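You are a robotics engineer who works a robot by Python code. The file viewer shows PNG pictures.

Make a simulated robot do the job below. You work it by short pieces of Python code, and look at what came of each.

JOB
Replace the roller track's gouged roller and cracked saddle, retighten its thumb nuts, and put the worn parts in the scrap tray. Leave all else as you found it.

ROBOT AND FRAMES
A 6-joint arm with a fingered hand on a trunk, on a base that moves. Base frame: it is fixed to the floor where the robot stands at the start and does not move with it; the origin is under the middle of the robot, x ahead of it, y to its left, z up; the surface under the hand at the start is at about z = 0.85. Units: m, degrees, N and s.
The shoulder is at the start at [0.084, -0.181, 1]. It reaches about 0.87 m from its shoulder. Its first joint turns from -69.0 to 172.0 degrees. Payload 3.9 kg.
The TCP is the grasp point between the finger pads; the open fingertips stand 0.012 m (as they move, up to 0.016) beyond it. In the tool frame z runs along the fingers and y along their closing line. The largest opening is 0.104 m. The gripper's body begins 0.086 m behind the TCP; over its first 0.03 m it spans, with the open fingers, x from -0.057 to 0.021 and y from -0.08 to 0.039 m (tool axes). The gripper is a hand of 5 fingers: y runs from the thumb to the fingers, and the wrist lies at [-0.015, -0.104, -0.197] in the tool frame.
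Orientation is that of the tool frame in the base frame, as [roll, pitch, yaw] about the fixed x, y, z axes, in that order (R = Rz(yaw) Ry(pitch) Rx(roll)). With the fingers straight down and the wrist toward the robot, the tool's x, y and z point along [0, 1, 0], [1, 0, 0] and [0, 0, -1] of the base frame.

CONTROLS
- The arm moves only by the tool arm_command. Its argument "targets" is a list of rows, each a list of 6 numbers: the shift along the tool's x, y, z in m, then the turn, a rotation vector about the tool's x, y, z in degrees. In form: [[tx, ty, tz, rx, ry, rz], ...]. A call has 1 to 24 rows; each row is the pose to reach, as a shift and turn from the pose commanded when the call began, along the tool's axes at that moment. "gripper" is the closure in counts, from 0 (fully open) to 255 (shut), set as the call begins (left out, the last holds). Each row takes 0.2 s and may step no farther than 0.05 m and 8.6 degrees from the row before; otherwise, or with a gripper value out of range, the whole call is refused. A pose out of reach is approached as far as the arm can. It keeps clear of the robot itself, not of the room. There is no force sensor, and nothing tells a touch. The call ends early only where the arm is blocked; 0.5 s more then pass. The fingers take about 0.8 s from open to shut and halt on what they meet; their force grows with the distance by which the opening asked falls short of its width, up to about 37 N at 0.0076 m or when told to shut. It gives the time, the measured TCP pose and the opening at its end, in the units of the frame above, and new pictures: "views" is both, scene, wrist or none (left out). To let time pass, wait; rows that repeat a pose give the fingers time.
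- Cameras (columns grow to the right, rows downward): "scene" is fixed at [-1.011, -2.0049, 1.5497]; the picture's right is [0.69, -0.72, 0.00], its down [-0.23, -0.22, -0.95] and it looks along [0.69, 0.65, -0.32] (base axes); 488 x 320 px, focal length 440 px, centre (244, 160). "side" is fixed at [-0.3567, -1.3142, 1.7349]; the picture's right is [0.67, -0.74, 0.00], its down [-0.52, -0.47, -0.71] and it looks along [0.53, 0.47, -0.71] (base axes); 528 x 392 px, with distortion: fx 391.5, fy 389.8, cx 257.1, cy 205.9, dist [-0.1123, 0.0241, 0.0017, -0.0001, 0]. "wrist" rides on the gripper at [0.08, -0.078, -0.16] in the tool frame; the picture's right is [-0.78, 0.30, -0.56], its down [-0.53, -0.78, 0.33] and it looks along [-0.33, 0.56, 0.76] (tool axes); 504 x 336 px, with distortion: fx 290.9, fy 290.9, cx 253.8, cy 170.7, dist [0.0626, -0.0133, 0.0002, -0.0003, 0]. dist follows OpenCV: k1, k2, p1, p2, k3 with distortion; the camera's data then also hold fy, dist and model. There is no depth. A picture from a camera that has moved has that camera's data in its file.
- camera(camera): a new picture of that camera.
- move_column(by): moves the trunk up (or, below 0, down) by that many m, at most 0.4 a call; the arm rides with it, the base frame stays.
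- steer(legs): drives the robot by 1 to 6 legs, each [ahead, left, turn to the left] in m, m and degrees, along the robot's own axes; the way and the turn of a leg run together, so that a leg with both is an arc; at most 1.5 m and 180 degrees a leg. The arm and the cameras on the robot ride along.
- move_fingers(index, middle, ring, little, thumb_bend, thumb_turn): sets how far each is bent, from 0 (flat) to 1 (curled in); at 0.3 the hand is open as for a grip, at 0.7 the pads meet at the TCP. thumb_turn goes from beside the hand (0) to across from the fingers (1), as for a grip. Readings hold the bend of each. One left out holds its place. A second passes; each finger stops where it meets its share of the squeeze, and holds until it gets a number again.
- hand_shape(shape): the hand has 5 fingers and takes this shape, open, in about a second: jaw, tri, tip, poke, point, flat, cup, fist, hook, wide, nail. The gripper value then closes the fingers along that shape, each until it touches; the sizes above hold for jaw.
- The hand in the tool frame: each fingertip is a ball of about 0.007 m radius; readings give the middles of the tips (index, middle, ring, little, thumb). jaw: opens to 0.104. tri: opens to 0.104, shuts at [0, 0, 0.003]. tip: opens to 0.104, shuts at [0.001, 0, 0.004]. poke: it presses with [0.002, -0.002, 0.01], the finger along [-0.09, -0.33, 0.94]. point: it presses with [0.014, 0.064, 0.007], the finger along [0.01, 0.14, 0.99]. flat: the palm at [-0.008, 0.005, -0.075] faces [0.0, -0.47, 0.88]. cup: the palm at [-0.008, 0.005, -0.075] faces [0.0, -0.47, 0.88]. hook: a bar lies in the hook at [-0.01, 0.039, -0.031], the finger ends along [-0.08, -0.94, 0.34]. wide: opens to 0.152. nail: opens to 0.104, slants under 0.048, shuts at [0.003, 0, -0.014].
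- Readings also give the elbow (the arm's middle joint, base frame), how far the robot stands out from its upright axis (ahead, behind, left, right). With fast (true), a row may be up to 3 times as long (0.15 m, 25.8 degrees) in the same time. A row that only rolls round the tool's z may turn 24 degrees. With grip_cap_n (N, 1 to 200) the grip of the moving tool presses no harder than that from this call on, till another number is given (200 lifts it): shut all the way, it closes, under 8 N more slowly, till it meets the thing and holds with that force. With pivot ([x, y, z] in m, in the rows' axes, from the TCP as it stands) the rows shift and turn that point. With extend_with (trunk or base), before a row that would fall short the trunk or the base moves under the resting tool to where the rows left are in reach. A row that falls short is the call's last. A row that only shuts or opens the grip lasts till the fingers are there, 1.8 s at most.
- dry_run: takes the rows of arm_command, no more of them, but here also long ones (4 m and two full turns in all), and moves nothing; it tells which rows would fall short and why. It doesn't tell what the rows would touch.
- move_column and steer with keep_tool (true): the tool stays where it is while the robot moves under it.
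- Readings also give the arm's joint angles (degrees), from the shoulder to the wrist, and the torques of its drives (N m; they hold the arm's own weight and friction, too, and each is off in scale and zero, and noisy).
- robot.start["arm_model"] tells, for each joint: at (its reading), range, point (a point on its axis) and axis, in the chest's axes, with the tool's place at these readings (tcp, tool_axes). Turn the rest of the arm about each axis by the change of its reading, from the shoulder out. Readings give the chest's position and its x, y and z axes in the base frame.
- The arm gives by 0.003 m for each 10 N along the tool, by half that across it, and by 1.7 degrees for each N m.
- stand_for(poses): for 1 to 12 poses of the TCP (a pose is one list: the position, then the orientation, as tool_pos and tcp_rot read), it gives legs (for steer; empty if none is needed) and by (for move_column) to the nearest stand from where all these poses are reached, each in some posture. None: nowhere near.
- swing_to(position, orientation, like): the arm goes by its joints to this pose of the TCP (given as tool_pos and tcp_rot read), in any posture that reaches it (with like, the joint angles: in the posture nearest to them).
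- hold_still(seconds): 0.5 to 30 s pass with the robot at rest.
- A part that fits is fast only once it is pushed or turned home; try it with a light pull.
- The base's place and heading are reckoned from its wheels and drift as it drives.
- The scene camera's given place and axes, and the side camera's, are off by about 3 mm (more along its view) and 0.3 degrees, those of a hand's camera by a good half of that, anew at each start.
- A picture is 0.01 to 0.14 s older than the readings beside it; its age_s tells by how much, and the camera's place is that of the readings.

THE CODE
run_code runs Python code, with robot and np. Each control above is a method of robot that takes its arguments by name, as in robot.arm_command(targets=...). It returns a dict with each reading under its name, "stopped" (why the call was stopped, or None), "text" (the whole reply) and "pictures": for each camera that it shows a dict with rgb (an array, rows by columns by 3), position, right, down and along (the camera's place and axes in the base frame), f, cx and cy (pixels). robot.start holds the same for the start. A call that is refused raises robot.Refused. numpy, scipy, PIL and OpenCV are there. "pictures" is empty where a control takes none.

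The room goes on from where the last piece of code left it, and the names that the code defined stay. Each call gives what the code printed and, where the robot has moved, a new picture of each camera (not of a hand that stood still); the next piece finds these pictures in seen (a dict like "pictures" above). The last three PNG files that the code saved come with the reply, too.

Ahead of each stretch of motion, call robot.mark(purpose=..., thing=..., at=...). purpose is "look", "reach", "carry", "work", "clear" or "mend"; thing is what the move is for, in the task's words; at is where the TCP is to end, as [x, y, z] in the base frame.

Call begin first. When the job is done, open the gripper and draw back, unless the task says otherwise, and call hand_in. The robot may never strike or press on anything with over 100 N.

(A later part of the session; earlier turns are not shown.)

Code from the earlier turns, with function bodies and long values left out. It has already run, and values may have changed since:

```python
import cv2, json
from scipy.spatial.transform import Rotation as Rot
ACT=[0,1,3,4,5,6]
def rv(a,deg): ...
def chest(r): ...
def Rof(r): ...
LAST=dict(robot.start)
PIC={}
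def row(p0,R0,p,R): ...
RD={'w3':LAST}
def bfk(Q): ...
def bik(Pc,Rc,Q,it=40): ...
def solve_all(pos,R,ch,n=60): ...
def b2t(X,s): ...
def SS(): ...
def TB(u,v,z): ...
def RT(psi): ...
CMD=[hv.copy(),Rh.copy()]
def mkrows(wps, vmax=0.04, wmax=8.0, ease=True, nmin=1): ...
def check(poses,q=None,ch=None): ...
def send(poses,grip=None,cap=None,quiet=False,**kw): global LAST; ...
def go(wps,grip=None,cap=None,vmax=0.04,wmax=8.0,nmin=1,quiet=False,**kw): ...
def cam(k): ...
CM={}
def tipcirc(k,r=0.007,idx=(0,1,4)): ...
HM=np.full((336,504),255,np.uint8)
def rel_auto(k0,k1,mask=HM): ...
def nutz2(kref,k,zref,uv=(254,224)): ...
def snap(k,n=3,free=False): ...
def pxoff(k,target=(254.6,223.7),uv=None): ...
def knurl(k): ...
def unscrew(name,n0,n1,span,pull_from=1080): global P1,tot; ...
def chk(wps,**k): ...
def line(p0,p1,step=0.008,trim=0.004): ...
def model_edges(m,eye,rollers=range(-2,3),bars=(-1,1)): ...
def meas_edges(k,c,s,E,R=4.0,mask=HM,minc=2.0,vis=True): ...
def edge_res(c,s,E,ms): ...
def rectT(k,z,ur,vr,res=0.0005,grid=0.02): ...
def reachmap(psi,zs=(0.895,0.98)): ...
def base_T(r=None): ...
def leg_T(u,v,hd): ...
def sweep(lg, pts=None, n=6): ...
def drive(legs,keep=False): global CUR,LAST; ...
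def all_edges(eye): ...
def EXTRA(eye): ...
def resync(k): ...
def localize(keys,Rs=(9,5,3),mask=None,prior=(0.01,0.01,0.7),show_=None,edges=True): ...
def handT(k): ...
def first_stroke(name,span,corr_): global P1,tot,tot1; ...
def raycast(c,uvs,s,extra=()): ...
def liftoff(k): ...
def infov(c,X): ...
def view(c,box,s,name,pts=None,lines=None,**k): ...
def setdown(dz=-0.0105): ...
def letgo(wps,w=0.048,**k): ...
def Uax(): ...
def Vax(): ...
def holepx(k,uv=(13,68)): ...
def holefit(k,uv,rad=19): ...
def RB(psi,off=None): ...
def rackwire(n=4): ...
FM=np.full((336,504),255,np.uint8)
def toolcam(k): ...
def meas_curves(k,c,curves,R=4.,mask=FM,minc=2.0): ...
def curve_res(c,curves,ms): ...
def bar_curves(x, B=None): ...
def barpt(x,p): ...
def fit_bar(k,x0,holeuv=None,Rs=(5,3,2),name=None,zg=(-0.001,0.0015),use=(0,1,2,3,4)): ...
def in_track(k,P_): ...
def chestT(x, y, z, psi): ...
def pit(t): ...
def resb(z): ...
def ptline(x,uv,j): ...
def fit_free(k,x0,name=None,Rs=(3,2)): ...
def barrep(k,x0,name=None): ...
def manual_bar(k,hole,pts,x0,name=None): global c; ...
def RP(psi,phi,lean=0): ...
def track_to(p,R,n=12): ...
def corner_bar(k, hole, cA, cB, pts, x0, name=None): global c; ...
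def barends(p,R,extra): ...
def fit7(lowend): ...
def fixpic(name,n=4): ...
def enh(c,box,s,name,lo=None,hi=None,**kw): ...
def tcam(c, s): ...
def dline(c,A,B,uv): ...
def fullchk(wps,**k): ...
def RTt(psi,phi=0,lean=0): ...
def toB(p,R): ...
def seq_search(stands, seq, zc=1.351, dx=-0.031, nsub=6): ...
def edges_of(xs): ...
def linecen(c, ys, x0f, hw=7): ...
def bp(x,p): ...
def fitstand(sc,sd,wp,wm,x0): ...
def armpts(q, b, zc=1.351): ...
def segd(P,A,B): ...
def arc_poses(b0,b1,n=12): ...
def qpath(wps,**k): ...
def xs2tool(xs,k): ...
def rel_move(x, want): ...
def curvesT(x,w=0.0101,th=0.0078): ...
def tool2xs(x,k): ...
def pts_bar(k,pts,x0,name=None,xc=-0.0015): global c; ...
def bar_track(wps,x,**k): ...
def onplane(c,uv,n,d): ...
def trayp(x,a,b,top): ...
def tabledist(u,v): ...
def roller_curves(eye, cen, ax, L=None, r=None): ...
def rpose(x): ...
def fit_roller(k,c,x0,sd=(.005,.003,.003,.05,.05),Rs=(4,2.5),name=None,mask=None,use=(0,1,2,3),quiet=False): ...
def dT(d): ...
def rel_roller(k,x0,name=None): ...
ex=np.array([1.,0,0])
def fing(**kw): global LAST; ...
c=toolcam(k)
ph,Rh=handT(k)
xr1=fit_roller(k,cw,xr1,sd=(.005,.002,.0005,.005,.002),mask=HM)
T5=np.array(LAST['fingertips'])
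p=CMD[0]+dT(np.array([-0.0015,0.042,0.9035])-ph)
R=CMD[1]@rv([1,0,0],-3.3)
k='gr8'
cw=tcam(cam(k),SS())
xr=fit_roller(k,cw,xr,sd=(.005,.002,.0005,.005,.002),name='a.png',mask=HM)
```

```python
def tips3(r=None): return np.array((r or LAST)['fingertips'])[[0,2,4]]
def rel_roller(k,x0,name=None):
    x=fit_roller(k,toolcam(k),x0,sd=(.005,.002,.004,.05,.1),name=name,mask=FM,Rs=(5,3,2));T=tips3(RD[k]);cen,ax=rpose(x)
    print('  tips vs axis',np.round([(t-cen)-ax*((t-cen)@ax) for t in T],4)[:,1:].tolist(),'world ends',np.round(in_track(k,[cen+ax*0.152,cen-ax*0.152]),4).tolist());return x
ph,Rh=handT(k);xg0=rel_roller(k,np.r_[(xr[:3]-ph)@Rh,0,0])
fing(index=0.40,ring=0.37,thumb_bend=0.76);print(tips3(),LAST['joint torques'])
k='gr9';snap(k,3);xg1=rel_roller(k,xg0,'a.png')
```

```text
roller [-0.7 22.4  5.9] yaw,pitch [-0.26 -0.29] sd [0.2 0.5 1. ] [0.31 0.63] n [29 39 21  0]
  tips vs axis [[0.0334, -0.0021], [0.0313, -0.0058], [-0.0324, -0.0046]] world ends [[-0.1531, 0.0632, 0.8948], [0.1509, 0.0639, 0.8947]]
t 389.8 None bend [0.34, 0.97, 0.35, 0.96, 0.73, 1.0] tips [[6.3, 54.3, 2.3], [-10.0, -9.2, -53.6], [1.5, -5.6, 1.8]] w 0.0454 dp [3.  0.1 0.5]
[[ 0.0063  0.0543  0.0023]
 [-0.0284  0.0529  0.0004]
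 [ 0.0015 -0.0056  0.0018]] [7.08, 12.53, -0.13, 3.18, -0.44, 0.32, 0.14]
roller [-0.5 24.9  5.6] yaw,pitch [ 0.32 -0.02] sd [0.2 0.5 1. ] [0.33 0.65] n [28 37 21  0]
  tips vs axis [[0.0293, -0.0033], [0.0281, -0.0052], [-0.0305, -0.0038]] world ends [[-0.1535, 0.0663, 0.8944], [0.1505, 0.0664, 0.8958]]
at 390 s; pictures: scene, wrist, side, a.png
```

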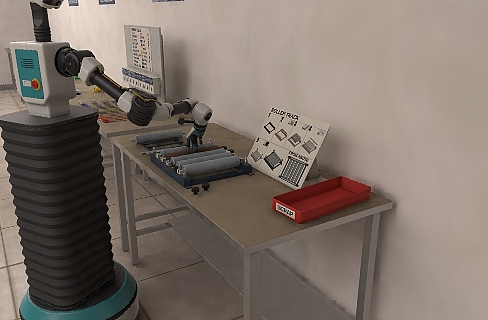

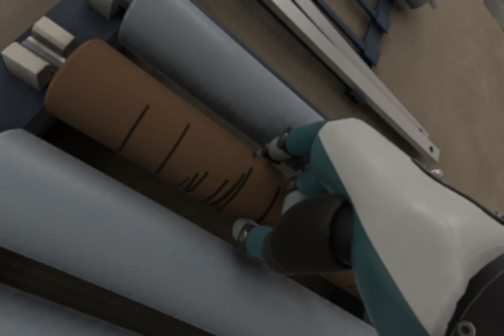

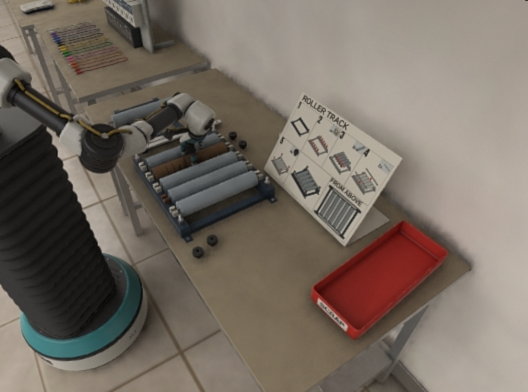

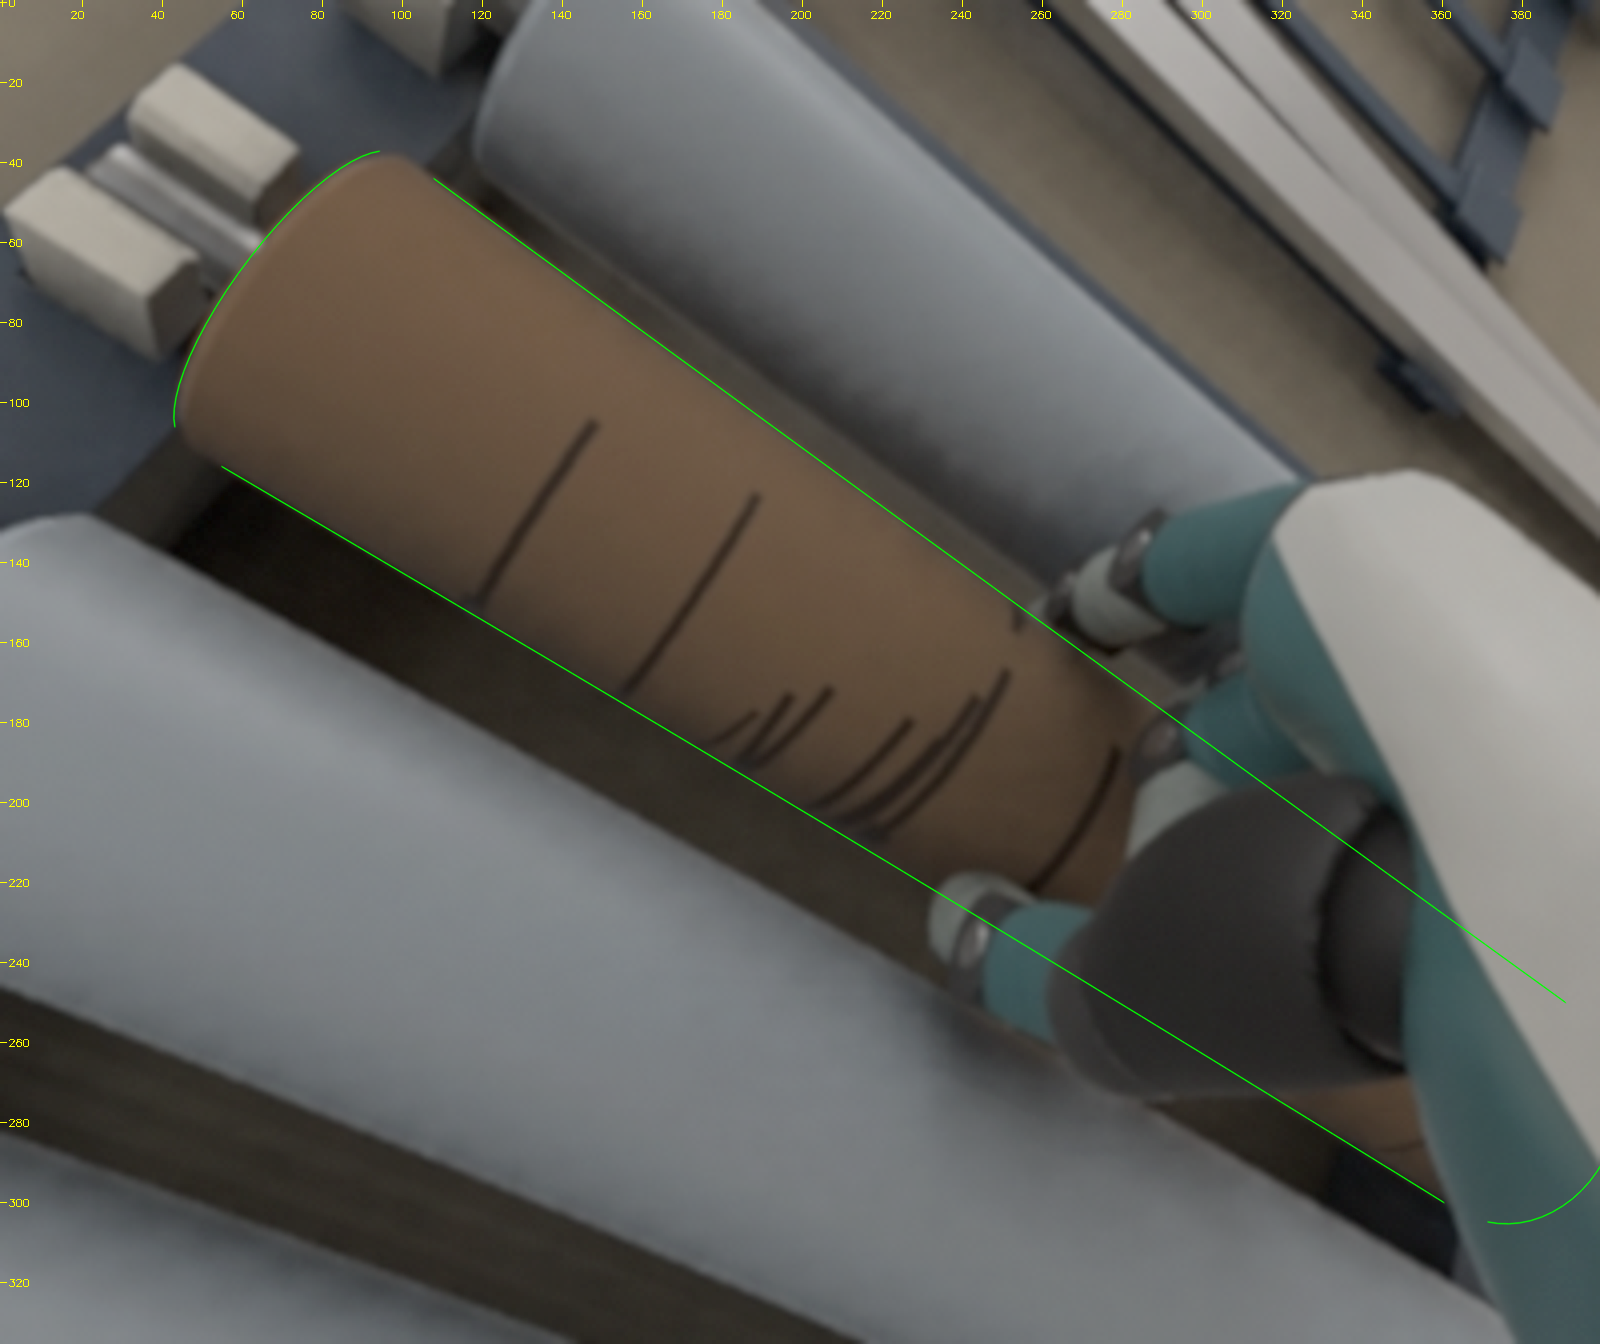

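```python
robot.mark(purpose='carry',thing='gouged roller',at=TB(0.21,-0.648,0.89).tolist())
p=CMD[0]+dT([0,-0.002,0]);R=CMD[1].copy();send([(p+[0,0,0.003],R),(p+[0,0,0.010],R),(p+[0,0,0.019],R),(p+[0,0,0.025],R)]);print(LAST['joint torques'],LAST['bend'],tips3())
k='gr10';snap(k,3);xg2=rel_roller(k,xg1,'a.png')
```

```text
t 391.1 stop None dp mm [ 3.1  2.2 -0.6] dr [-0.2 -0.3  0.1] w 0.0444 at [-0.0022  0.0427  0.9291]
[8.94, 14.38, 0.02, 3.32, -0.15, 0.29, 0.08] [0.34, 0.97, 0.36, 0.96, 0.76, 1.0] [[ 0.0065  0.0552  0.0032]
 [-0.0282  0.0525  0.0007]
 [ 0.0012 -0.0053  0.0036]]
roller [-1.1 24.2  6.9] yaw,pitch [2.16 1.14] sd [0.2 0.5 0.9] [0.32 0.61] n [29 37 23  0]
  tips vs axis [[0.0307, -0.0038], [0.0293, -0.0056], [-0.0295, -0.0033]] world ends [[-0.1523, 0.0706, 0.9134], [0.1514, 0.0599, 0.9226]]
at 391 s; pictures: scene, wrist, side, a.png
```

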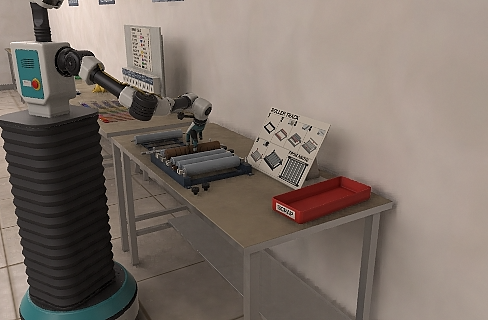

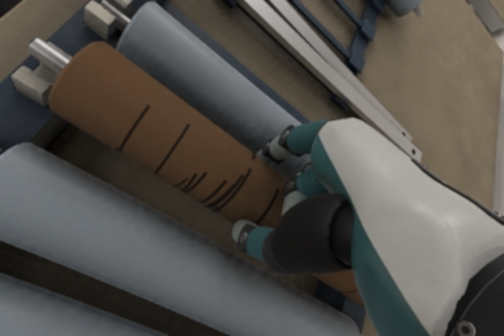

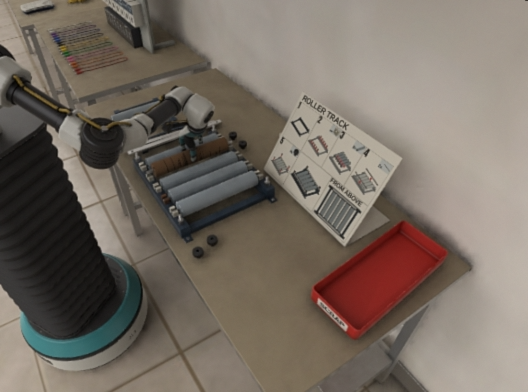

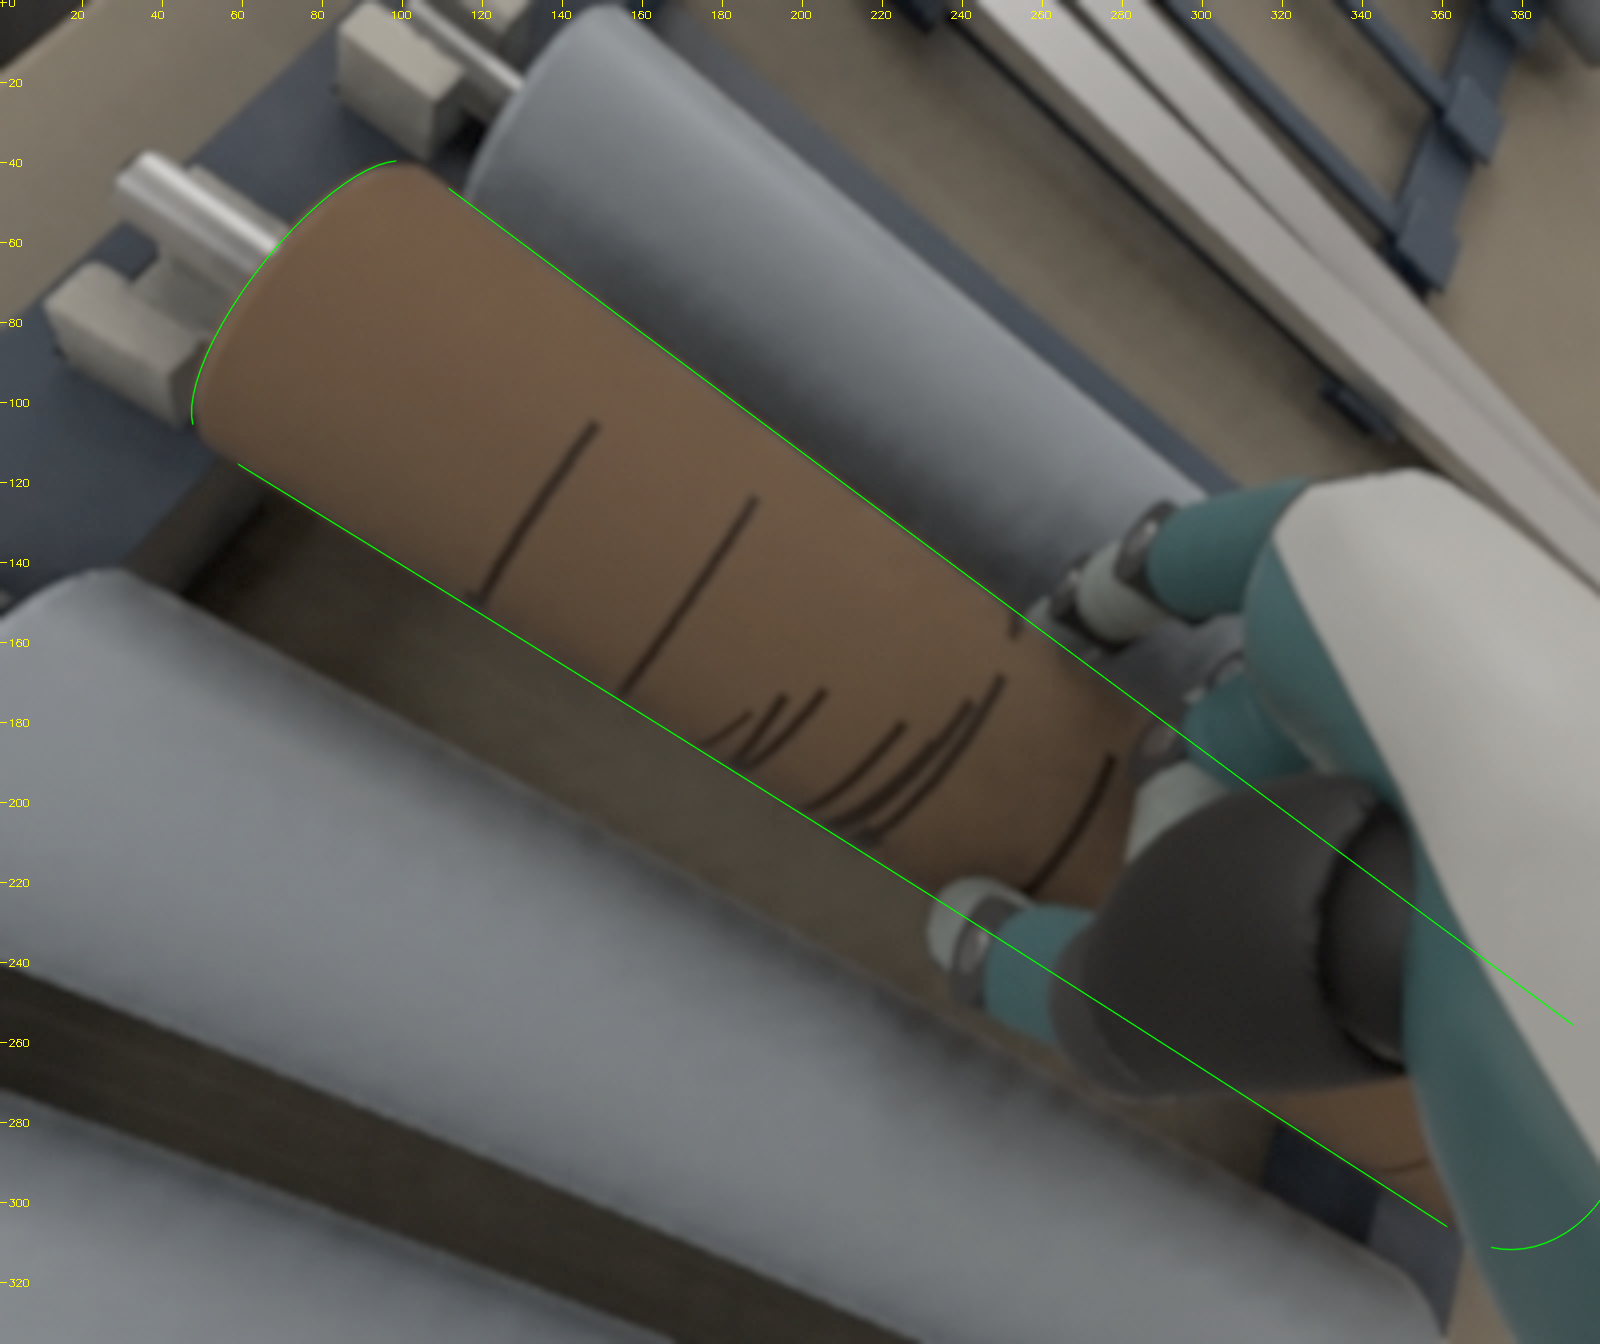

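```python
def flow(k0,k1,pts,w=9):
    g0,g1=[cv2.cvtColor(PIC[q]['rgb'],cv2.COLOR_RGB2GRAY) for q in (k0,k1)];out=[]
    for x,y in pts:
        t=g0[y-w:y+w+1,x-w:x+w+1].astype(np.float32);s=g1[y-w-8:y+w+9,x-w-8:x+w+9].astype(np.float32)
        t=cv2.resize(t,None,fx=4,fy=4,interpolation=cv2.INTER_CUBIC);s=cv2.resize(s,None,fx=4,fy=4,interpolation=cv2.INTER_CUBIC)
        r=cv2.matchTemplate(s,t,cv2.TM_CCOEFF_NORMED);j,i=np.unravel_index(r.argmax(),r.shape);out.append((i/4-8,j/4-8,round(float(r.max()),2)))
    return out
p=CMD[0].copy();R=CMD[1].copy()
go([(p+[0,0,0.035],R),toB([-0.03,0.09,0.995],RTt(80,0,9.7))],vmax=0.025,wmax=4)
print(LAST['joint torques'],LAST['bend'],tips3())
k='gr11';snap(k,3);xg3=rel_roller(k,xg2,'a.png');print(flow('gr9','gr10',[(147,108),(188,126),(205,175),(248,172)]),flow('gr10','gr11',[(147,108),(188,126),(205,175),(248,172)]))
B2=(-0.493,-0.66,55);lg=leg_T(*B2);print(lg)
cen,ax=rpose(xg3);sweep(lg,[CMD[0]+CMD[1]@(cen+s*0.16*ax) for s in (1,-1)],n=9)
```

```text
t 393.0 stop None dp mm [ 2.2  2.2 -3.8] dr [ 0.1 -0.2  0.2] w 0.0439 at [-0.0285  0.0927  0.9912]
[9.18, 11.93, 0.0, -0.07, -0.52, 0.64, 0.03] [0.35, 0.97, 0.36, 0.96, 0.76, 1.0] [[ 0.0062  0.0541  0.0022]
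 [-0.0282  0.0525  0.0007]
 [ 0.0012 -0.0053  0.0036]]
roller [-1.  24.5  8.4] yaw,pitch [3.8  1.98] sd [0.2 0.6 1.2] [0.39 0.79] n [29 45 20  0]
  tips vs axis [[0.029, -0.0066], [0.0297, -0.0069], [-0.0298, -0.0049]] world ends [[-0.1701, 0.1492, 0.9726], [0.1254, 0.0794, 0.9866]]
[(np.float64(0.0), np.float64(0.5), 1.0), (np.float64(-0.75), np.float64(0.75), 0.99), (np.float64(-1.5), np.float64(0.25), 0.99), (np.float64(-1.5), np.float64(1.0), 0.99)] [(np.float64(0.25), np.float64(-1.0), 0.99), (np.float64(-0.25), np.float64(-1.0), 0.99), (np.float64(-1.0), np.float64(-1.25), 0.99), (np.float64(-1.0), np.float64(-0.25), 0.99)]
[-0.5932218811029187, -0.7492423412454906, 24.843890799471296]
[-0.563  0.286] [[-0.181, 0.149, 0.975], [0.13, 0.075, 0.99]]
[-0.576  0.167] [[-0.188, 0.052, 0.975], [0.127, -0.006, 0.99]]
[-0.584  0.048] [[-0.189, -0.046, 0.975], [0.128, -0.087, 0.99]]
[-0.585 -0.072] [[-0.186, -0.144, 0.975], [0.133, -0.167, 0.99]]
[-0.579 -0.191] [[-0.177, -0.242, 0.975], [0.143, -0.247, 0.99]]
[-0.567 -0.31 ] [[-0.163, -0.339, 0.975], [0.157, -0.327, 0.99]]
[-0.549 -0.428] [[-0.143, -0.435, 0.975], [0.175, -0.406, 0.99]]
[-0.524 -0.545] [[-0.119, -0.53, 0.975], [0.198, -0.484, 0.99]]
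[-0.493 -0.66 ] [[-0.089, -0.623, 0.975], [0.224, -0.56, 0.99]]
at 393 s; pictures: scene, wrist, side, a.png
```

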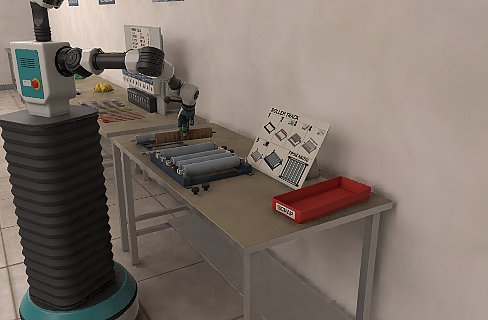

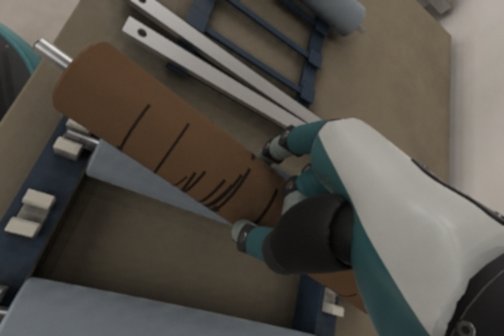

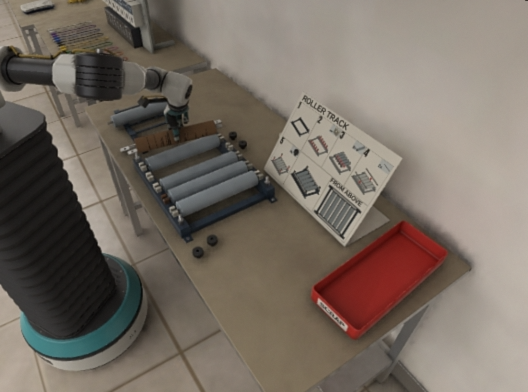

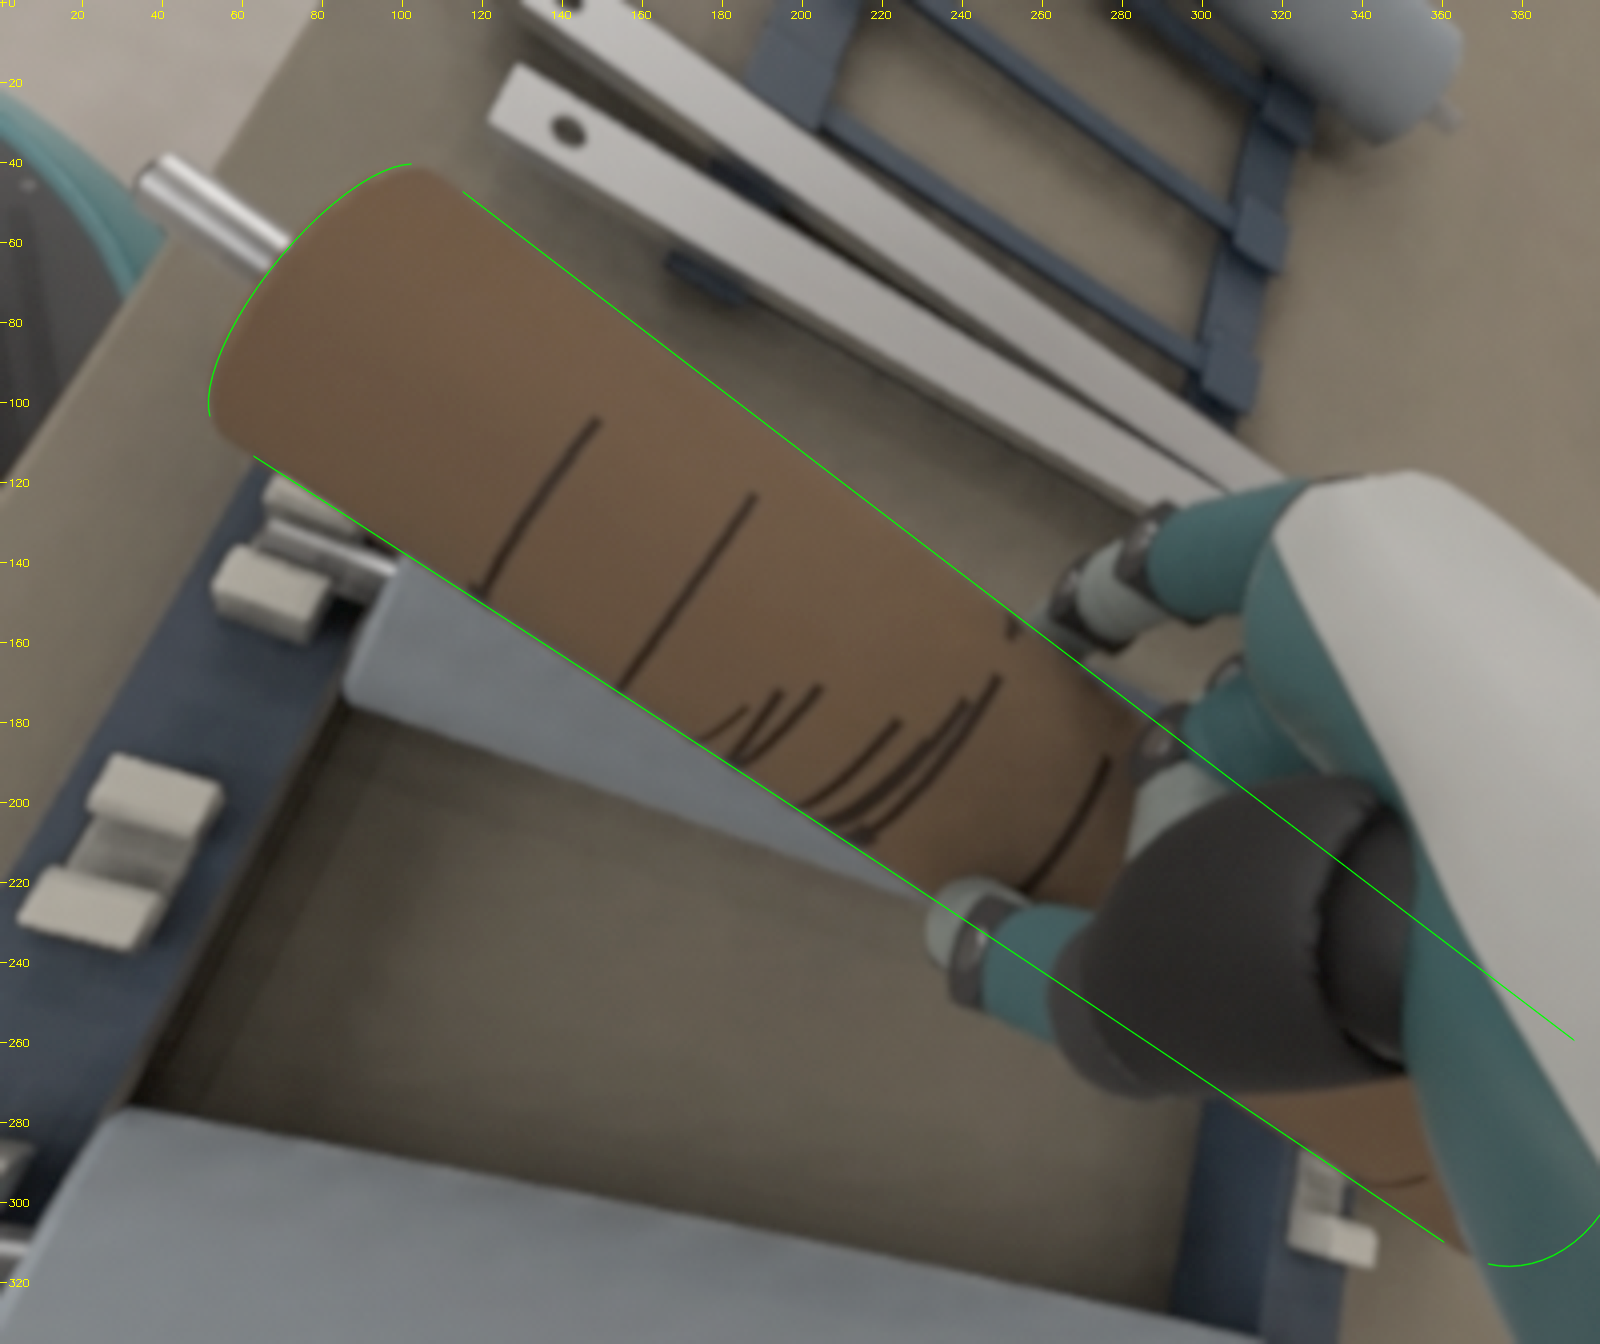

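```python
print(LAST['joint angles'])
def hand_for_roller(x,cenT,lean,yaw=0.):
    # hand pose (track frame) that puts the held roller's centre at cenT, level and along u
    cen,ax=rpose(x);R0=RTt(90+yaw,0,lean);a=R0@ax;want=R0[:,0];w=np.cross(a,want);R=Rot.from_rotvec(w/max(np.linalg.norm(w),1e-9)*np.arcsin(np.linalg.norm(w))).as_matrix()@R0
    return np.array(cenT)-R@cen,R
xp=xg3.copy();xp[3]+=0.015;xp[2]+=0.001
pe,Re=hand_for_roller(xp,[-0.008,0.364,0.893],9.7)
wps=[toB([-0.015,0.22,0.985],RTt(88,0,9.7)),toB(pe+[0,-0.01,0.05],Re),toB(pe,Re)]
print(chk(wps));print(np.round(qpath(wps))[:,ACT].tolist());print(robot.dry_run(targets=[row(CMD[0],CMD[1],p,R) for p,R in mkrows(wps)])['text'])
```

```text
[-27.5, 96.0, 0.0, 109.5, 105.0, -39.1, -40.0]
{'margin': -59.1, 'elbow': -0.185, 'err': 0.0, 'q': [-82.0, 170.0, 62.0, 223.0, -39.0, -108.0]}
[[-42.0, 119.0, 105.0, 143.0, -23.0, -64.0], [-52.0, 135.0, 96.0, 183.0, -23.0, -94.0], [-57.0, 143.0, 91.0, 199.0, -26.0, -104.0], [-61.0, 150.0, 87.0, 208.0, -29.0, -109.0], [-65.0, 157.0, 82.0, 214.0, -32.0, -110.0], [-69.0, 163.0, 77.0, 218.0, -35.0, -109.0], [-72.0, 168.0, 71.0, 220.0, -38.0, -107.0], [-78.0, 169.0, 65.0, 222.0, -39.0, -107.0], [-82.0, 170.0, 62.0, 223.0, -39.0, -108.0]]
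every row is in reach
fingertips at the last pose, as now bent (base frame): [[0.35, -0.13, 0.895], [0.357, -0.187, 0.96], [0.384, -0.139, 0.897], [0.384, -0.189, 0.968], [0.343, -0.188, 0.905]]
at 393 s; pictures: scene, wrist, side
```

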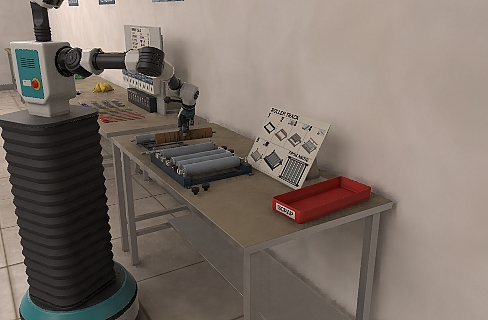

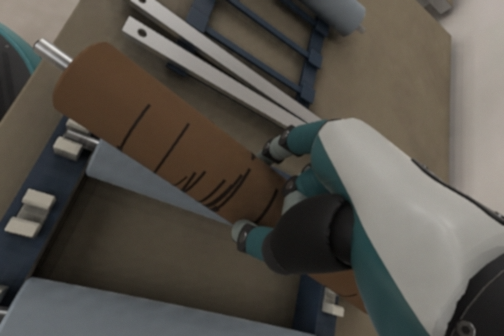

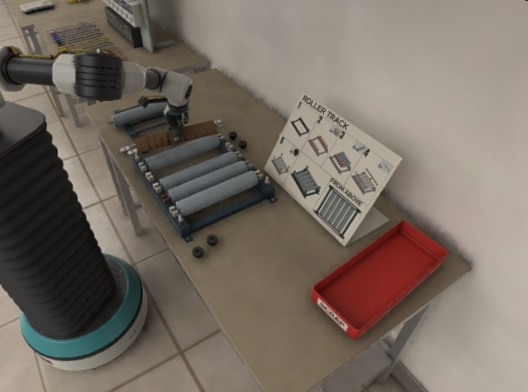

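```python
ch=chest(LAST)
for q,e in solve_all(CMD[0],CMD[1],ch,200): print(np.round(q[ACT]),e.round(2))
print('earlier',[ (kk,RD[kk]['joint angles']) for kk in ('gr9','gr10')])
# the path just travelled, from the earlier posture
c0=[CMD[0].copy(),CMD[1].copy()];CMD[0],CMD[1]=CM['gr10'][0].copy(),CM['gr10'][1].copy()
ps=mkrows([(CMD[0]+[0,0,0.035],CMD[1].copy()),toB([-0.03,0.09,0.995],RTt(80,0,9.7))],0.025,4);CMD[0],CMD[1]=c0
q=np.array(RD['gr10']['joint angles'])
for p,R in ps:
    Q,e,pts=bik((ch[1].T@(p-ch[0]))[None],(ch[1].T@R)[None],q[None]);q=Q[0];print(np.round(q[ACT]),e.round(4))
for nm,(p,R) in [('mid',wps[0]),('end',wps[-1])]:
    print(nm,[np.round(q[ACT]).tolist() for q,e in solve_all(p,R,ch,200)])
```

```text
[-40.  99.  88. -44.  38. 102.] [ 0.09 -0.5   0.02]
[-10.  73.  84. -82.  64. 117.] [ 0.05 -0.49 -0.1 ]
[-24.  91. 109. 101. -45. -39.] [ 0.07 -0.51 -0.01]
[-28.  96. 109. 106. -39. -41.] [ 0.08 -0.51  0.02]
earlier [('gr9', [-1.0, 58.0, 0.0, 87.0, 82.7, -75.0, -66.0]), ('gr10', [-3.3, 62.9, 0.0, 90.6, 86.6, -73.3, -63.0])]
[ -4.  65.  91.  89. -73. -63.] [0.]
[ -6.  71.  94.  94. -70. -60.] [0.]
[-12.  76. 101.  95. -63. -52.] [0.]
[-18.  83. 106.  97. -54. -43.] [0.]
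[-23.  91. 109. 101. -45. -39.] [0.]
mid [[18.0, 43.0, 82.0, -115.0, 89.0, 119.0], [-60.0, 131.0, 96.0, 13.0, 21.0, 67.0], [16.0, 34.0, 104.0, 58.0, -98.0, -42.0]]
end [[29.0, 9.0, 79.0, 35.0, -97.0, -59.0], [30.0, 21.0, 62.0, -135.0, 88.0, 108.0]]
at 393 s; pictures: none, as the robot has not moved
```

```python
q0=np.array(LAST['joint angles'])
for tgt in ([-0.02,0.16,0.99],[-0.015,0.22,0.985],[-0.01,0.30,0.97]):
    p,R=toB(tgt,RTt(90,0,9.7));sol=[q for q,e in solve_all(p,R,ch,200) if q[1]<80 and q[4]>0 and q[5]<0][0];print(tgt,np.round(sol))
    for f in np.linspace(0,1,7):
        P_,Rr,pts,axs=bfk((q0+(sol-q0)*f)[None]);pw=ch[0]+ch[1]@P_[0];Rw=ch[1]@Rr[0]
        print('  ',b2t(pw,SS()).round(3),np.round(Rot.from_matrix(RT(90).T@Rw).as_rotvec(degrees=True),1),np.round([b2t(pw+Rw@(cen+s*0.16*ax),SS())[2] for s in (1,-1)],3))
```

```text
Traceback (most recent call last):
  File "code165", line 4, in <module>
    p,R=toB(tgt,RTt(90,0,9.7));sol=[q for q,e in solve_all(p,R,ch,200) if q[1]<80 and q[4]>0 and q[5]<0][0];print(tgt,np.round(sol))
                                   ~~~~~~~~~~~~~~~~~~~~~~~~~~~~~~~~~~~~~~~~~~~~~~~~~~~~~~~~~~~~~~~~~~~~~^^^
IndexError: list index out of range
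at 393 s; pictures: none, as the robot has not moved
```

```python
for tgt in ([-0.02,0.16,0.99],[-0.015,0.22,0.985],[-0.01,0.30,0.97]):
    p,R=toB(tgt,RTt(90,0,9.7));ss=[q for q,e in solve_all(p,R,ch,200)];print([np.round(q).tolist() for q in ss]);sol=[q for q in ss if q[1]<80 and q[4]>0 and q[5]<0]
    if not sol: continue
    sol=sol[0];sol[2]=0
    for f in np.linspace(0,1,7):
        P_,Rr,pts,axs=bfk((q0+(sol-q0)*f)[None]);pw=ch[0]+ch[1]@P_[0];Rw=ch[1]@Rr[0]
        print('  ',b2t(pw,SS()).round(3),np.round(Rot.from_matrix(RT(90).T@Rw).as_rotvec(degrees=True),1),np.round([b2t(pw+Rw@(cen+s*0.16*ax),SS())[2] for s in (1,-1)],3))
```

```text
[]
[]
[]
at 393 s; pictures: none, as the robot has not moved
```

```python
q0=np.array(robot.start['arm_model']['at'],float)
qn=np.array(LAST['joint angles']);P_,Rr,pts,axs=bfk(qn[None]);print(ch[0]+ch[1]@P_[0],LAST['tool_pos'])
for tgt in ([-0.02,0.16,0.99],[-0.015,0.22,0.985],[-0.01,0.30,0.97]):
    p,R=toB(tgt,RTt(90,0,9.7));ss=[q for q,e in solve_all(p,R,ch,200)];sol=[q for q in ss if q[1]<80 and q[4]>0 and q[5]<0]
    if not sol: continue
    sol=sol[0];sol[2]=0;print(tgt,np.round(sol))
    for f in np.linspace(0,1,7):
        P_,Rr,pts,axs=bfk((qn+(sol-qn)*f)[None]);pw=ch[0]+ch[1]@P_[0];Rw=ch[1]@Rr[0]
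        print('  ',b2t(pw,SS()).round(3),np.round(Rot.from_matrix(RT(90).T@Rw).as_rotvec(degrees=True),1),np.round([b2t(pw+Rw@(cen+s*0.16*ax),SS())[2] for s in (1,-1)],3))
```

```text
[ 0.2501 -0.4166  0.9955] [0.2524, -0.4175, 0.9912]
[-0.02, 0.16, 0.99] [  8.  50.   0. 106.  72. -88. -44.]
   [-0.031  0.093  0.996] [ 9.6  0.7 10. ] [0.975 0.991]
   [-0.03   0.09   0.995] [9.4 0.4 8.5] [0.974 0.99 ]
   [-0.028  0.093  0.992] [9.2 0.1 7. ] [0.972 0.988]
   [-0.027  0.101  0.989] [ 9.2 -0.   5.5] [0.968 0.985]
   [-0.024  0.116  0.987] [ 9.3 -0.1  3.8] [0.966 0.983]
   [-0.022  0.135  0.987] [ 9.4 -0.1  2. ] [0.966 0.982]
   [-0.02  0.16  0.99] [ 9.7  0.  -0. ] [0.97  0.985]
[-0.015, 0.22, 0.985] [ 17.  34.   0. 103.  58. -99. -44.]
   [-0.031  0.093  0.996] [ 9.6  0.7 10. ] [0.975 0.991]
   [-0.027  0.089  0.991] [ 9.2 -0.2  8.6] [0.969 0.988]
   [-0.024  0.095  0.984] [ 9.  -0.8  7.2] [0.961 0.982]
   [-0.02   0.112  0.976] [ 8.9 -1.1  5.9] [0.953 0.976]
   [-0.016  0.139  0.972] [ 9.  -1.1  4.3] [0.949 0.971]
   [-0.014  0.176  0.974] [ 9.3 -0.7  2.4] [0.952 0.971]
   [-0.015  0.22   0.985] [ 9.7 -0.   0. ] [0.965 0.98 ]
[-0.01, 0.3, 0.97] [  25.   17.    0.   96.   41. -103.  -49.]
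   [-0.031  0.093  0.996] [ 9.6  0.7 10. ] [0.975 0.991]
   [-0.018  0.085  0.986] [ 8.8 -1.9  9.2] [0.959 0.988]
   [-0.008  0.092  0.969] [ 8.5 -3.5  8.6] [0.939 0.976]
   [-0.001  0.119  0.953] [ 8.5 -3.9  7.9] [0.922 0.96 ]
   [0.003 0.165 0.943] [ 8.6 -3.3  6.5] [0.914 0.949]
   [0.001 0.227 0.947] [ 9.  -1.8  3.9] [0.922 0.948]
   [-0.01  0.3   0.97] [ 9.7 -0.  -0. ] [0.95  0.965]
at 393 s; pictures: none, as the robot has not moved
```

```python
def swing(p,R,like):
    global LAST
    LAST=robot.swing_to(position=[float(a) for a in p],orientation=[float(a) for a in Rot.from_matrix(R).as_euler('xyz',degrees=True)],like=[float(a) for a in like])
    CMD[0],CMD[1]=np.array(p,float).copy(),R.copy()
    print('t',LAST['clock'],LAST['stopped'],'dp',np.round((np.array(LAST['tool_pos'])-CMD[0])*1e3,1),'dr',np.round(Rot.from_matrix(Rof(LAST)@CMD[1].T).as_rotvec(degrees=True),1),LAST['joint angles'])
    if LAST['stopped']: raise RuntimeError(LAST['text'])
robot.mark(purpose='mend',thing='gouged roller',at=toB(pe,Re)[0].tolist())
wps=[toB(pe+[0,-0.04,0.055],Re),toB(pe+[0,0,0.012],Re)]
p,R=toB([-0.02,0.16,0.992],RTt(90,0,9.7));c0=[CMD[0].copy(),CMD[1].copy()];CMD[0],CMD[1]=p,R;cc=check(mkrows(wps),q=np.array([8,50,0,106,72,-88,-44.]));CMD[0],CMD[1]=c0;print(cc)
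assert cc['margin']>3 and cc['elbow']<0.01
swing(p,R,[8,50,0,106,72,-88,-44])
go(wps)
k='gr12';snap(k,3);xg4=rel_roller(k,xp,'a.png');print(LAST['bend'])
```

```text
{'margin': 10.5, 'elbow': -0.117, 'err': 0.0, 'q': [29.0, 10.0, 80.0, 35.0, -99.0, -58.0]}
t 395.2 None dp [ 0.3 -1.4 -1.4] dr [-0.2  0.2 -0.1] [7.7, 50.9, 0.0, 106.9, 72.9, -88.5, -42.6]
t 397.2 stop None dp mm [0.5 1.1 1.1] dr [0.  0.1 0. ] w 0.0437 at [-0.0065  0.3427  0.9195]
roller [-1.  23.6  7.9] yaw,pitch [5.75 4.01] sd [0.3 0.6 1.2] [0.36 0.71] n [26 47 24  0]
  tips vs axis [[0.0295, -0.0064], [0.0303, -0.0061], [-0.0275, -0.006]] world ends [[-0.1595, 0.3666, 0.9014], [0.1442, 0.3626, 0.9124]]
[0.35, 0.97, 0.37, 0.96, 0.76, 1.0]
at 397 s; pictures: scene, wrist, side, a.png
```

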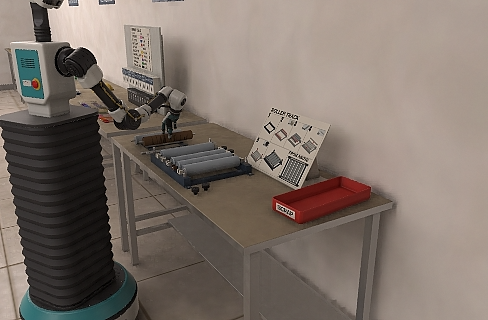

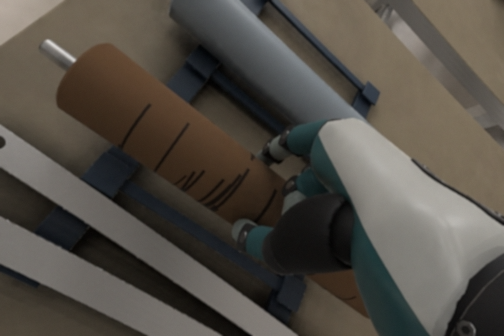

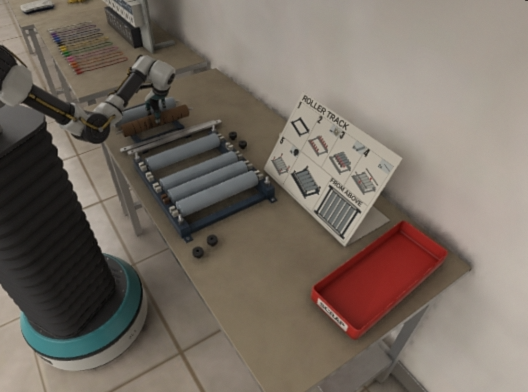

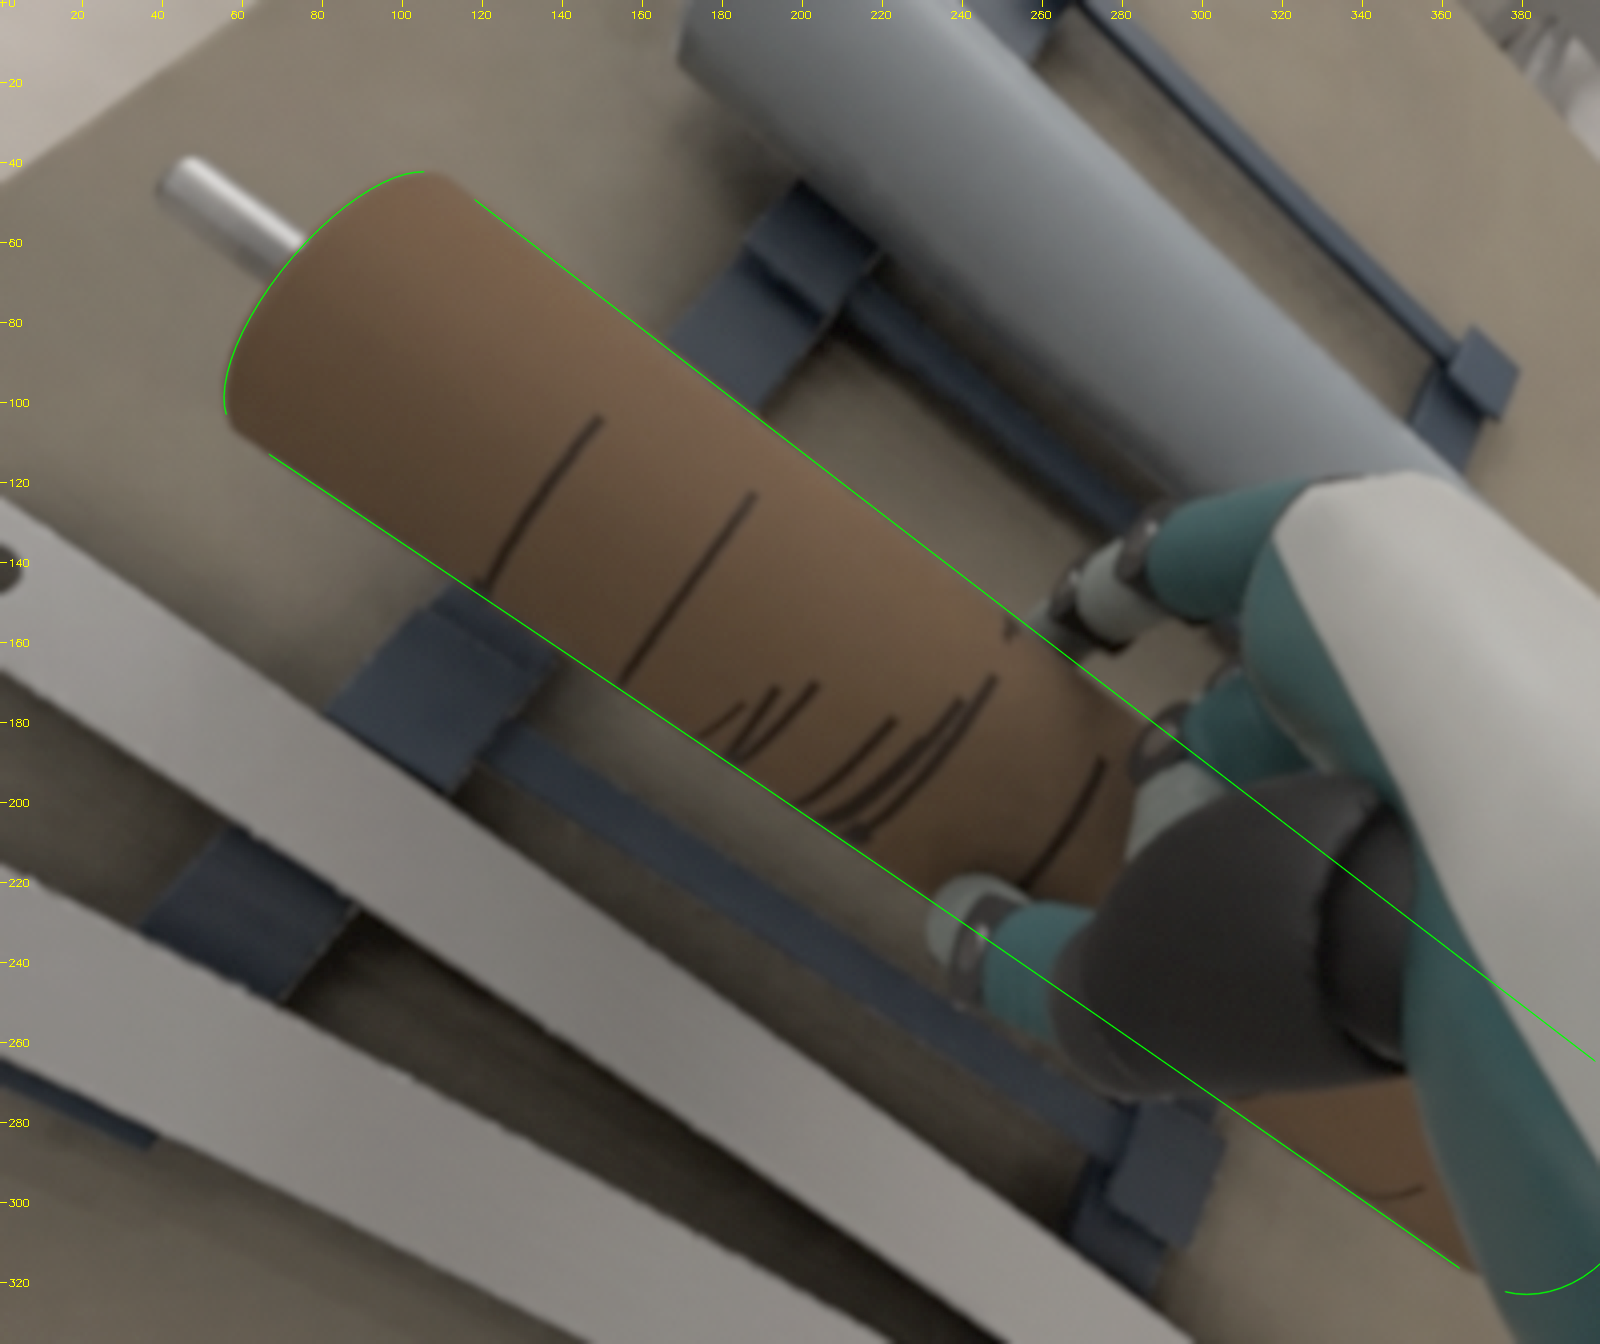

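```python
cw=tcam(cam(k),SS())
def onzc(c,uv,z): return onplane(c,uv,np.array([0,0,1.]),z).round(4)
print('block2 near',[onzc(cw,uv,0.864).tolist() for uv in [(81.5,177.5),(112,197.5),(106,150),(137,168)]])
print('block2 far',[onzc(cw,uv,0.864).tolist() for uv in [(276,295),(295,310),(306,285)]])
print('block4 near',[onzc(cw,uv,0.864).tolist() for uv in [(186,61),(207,77),(199.5,45),(220,62)]])
xsp=fit_roller(k,cw,[-0.01,0.496,0.879,0,0],sd=(.01,.005,.001,.02,.003),Rs=(8,4,2.5),mask=HM,name='a.png')
```

```text
block2 near [[-0.1115, 0.3196, 0.864], [-0.0881, 0.3187, 0.864], [-0.1117, 0.3445, 0.864], [-0.0876, 0.346, 0.864]]
block2 far [[0.0651, 0.3221, 0.864], [0.088, 0.3203, 0.864], [0.0897, 0.3435, 0.864]]
block4 near [[-0.1114, 0.4501, 0.864], [-0.0894, 0.4513, 0.864], [-0.1117, 0.4734, 0.864], [-0.0887, 0.4741, 0.864]]
roller [-10.4 494.1 880.5] yaw,pitch [ 0.28 -0.03] sd [0.5 0.9 0.8] [0.27 0.17] n [26 38  0  6]
at 397 s; pictures: a.png
```

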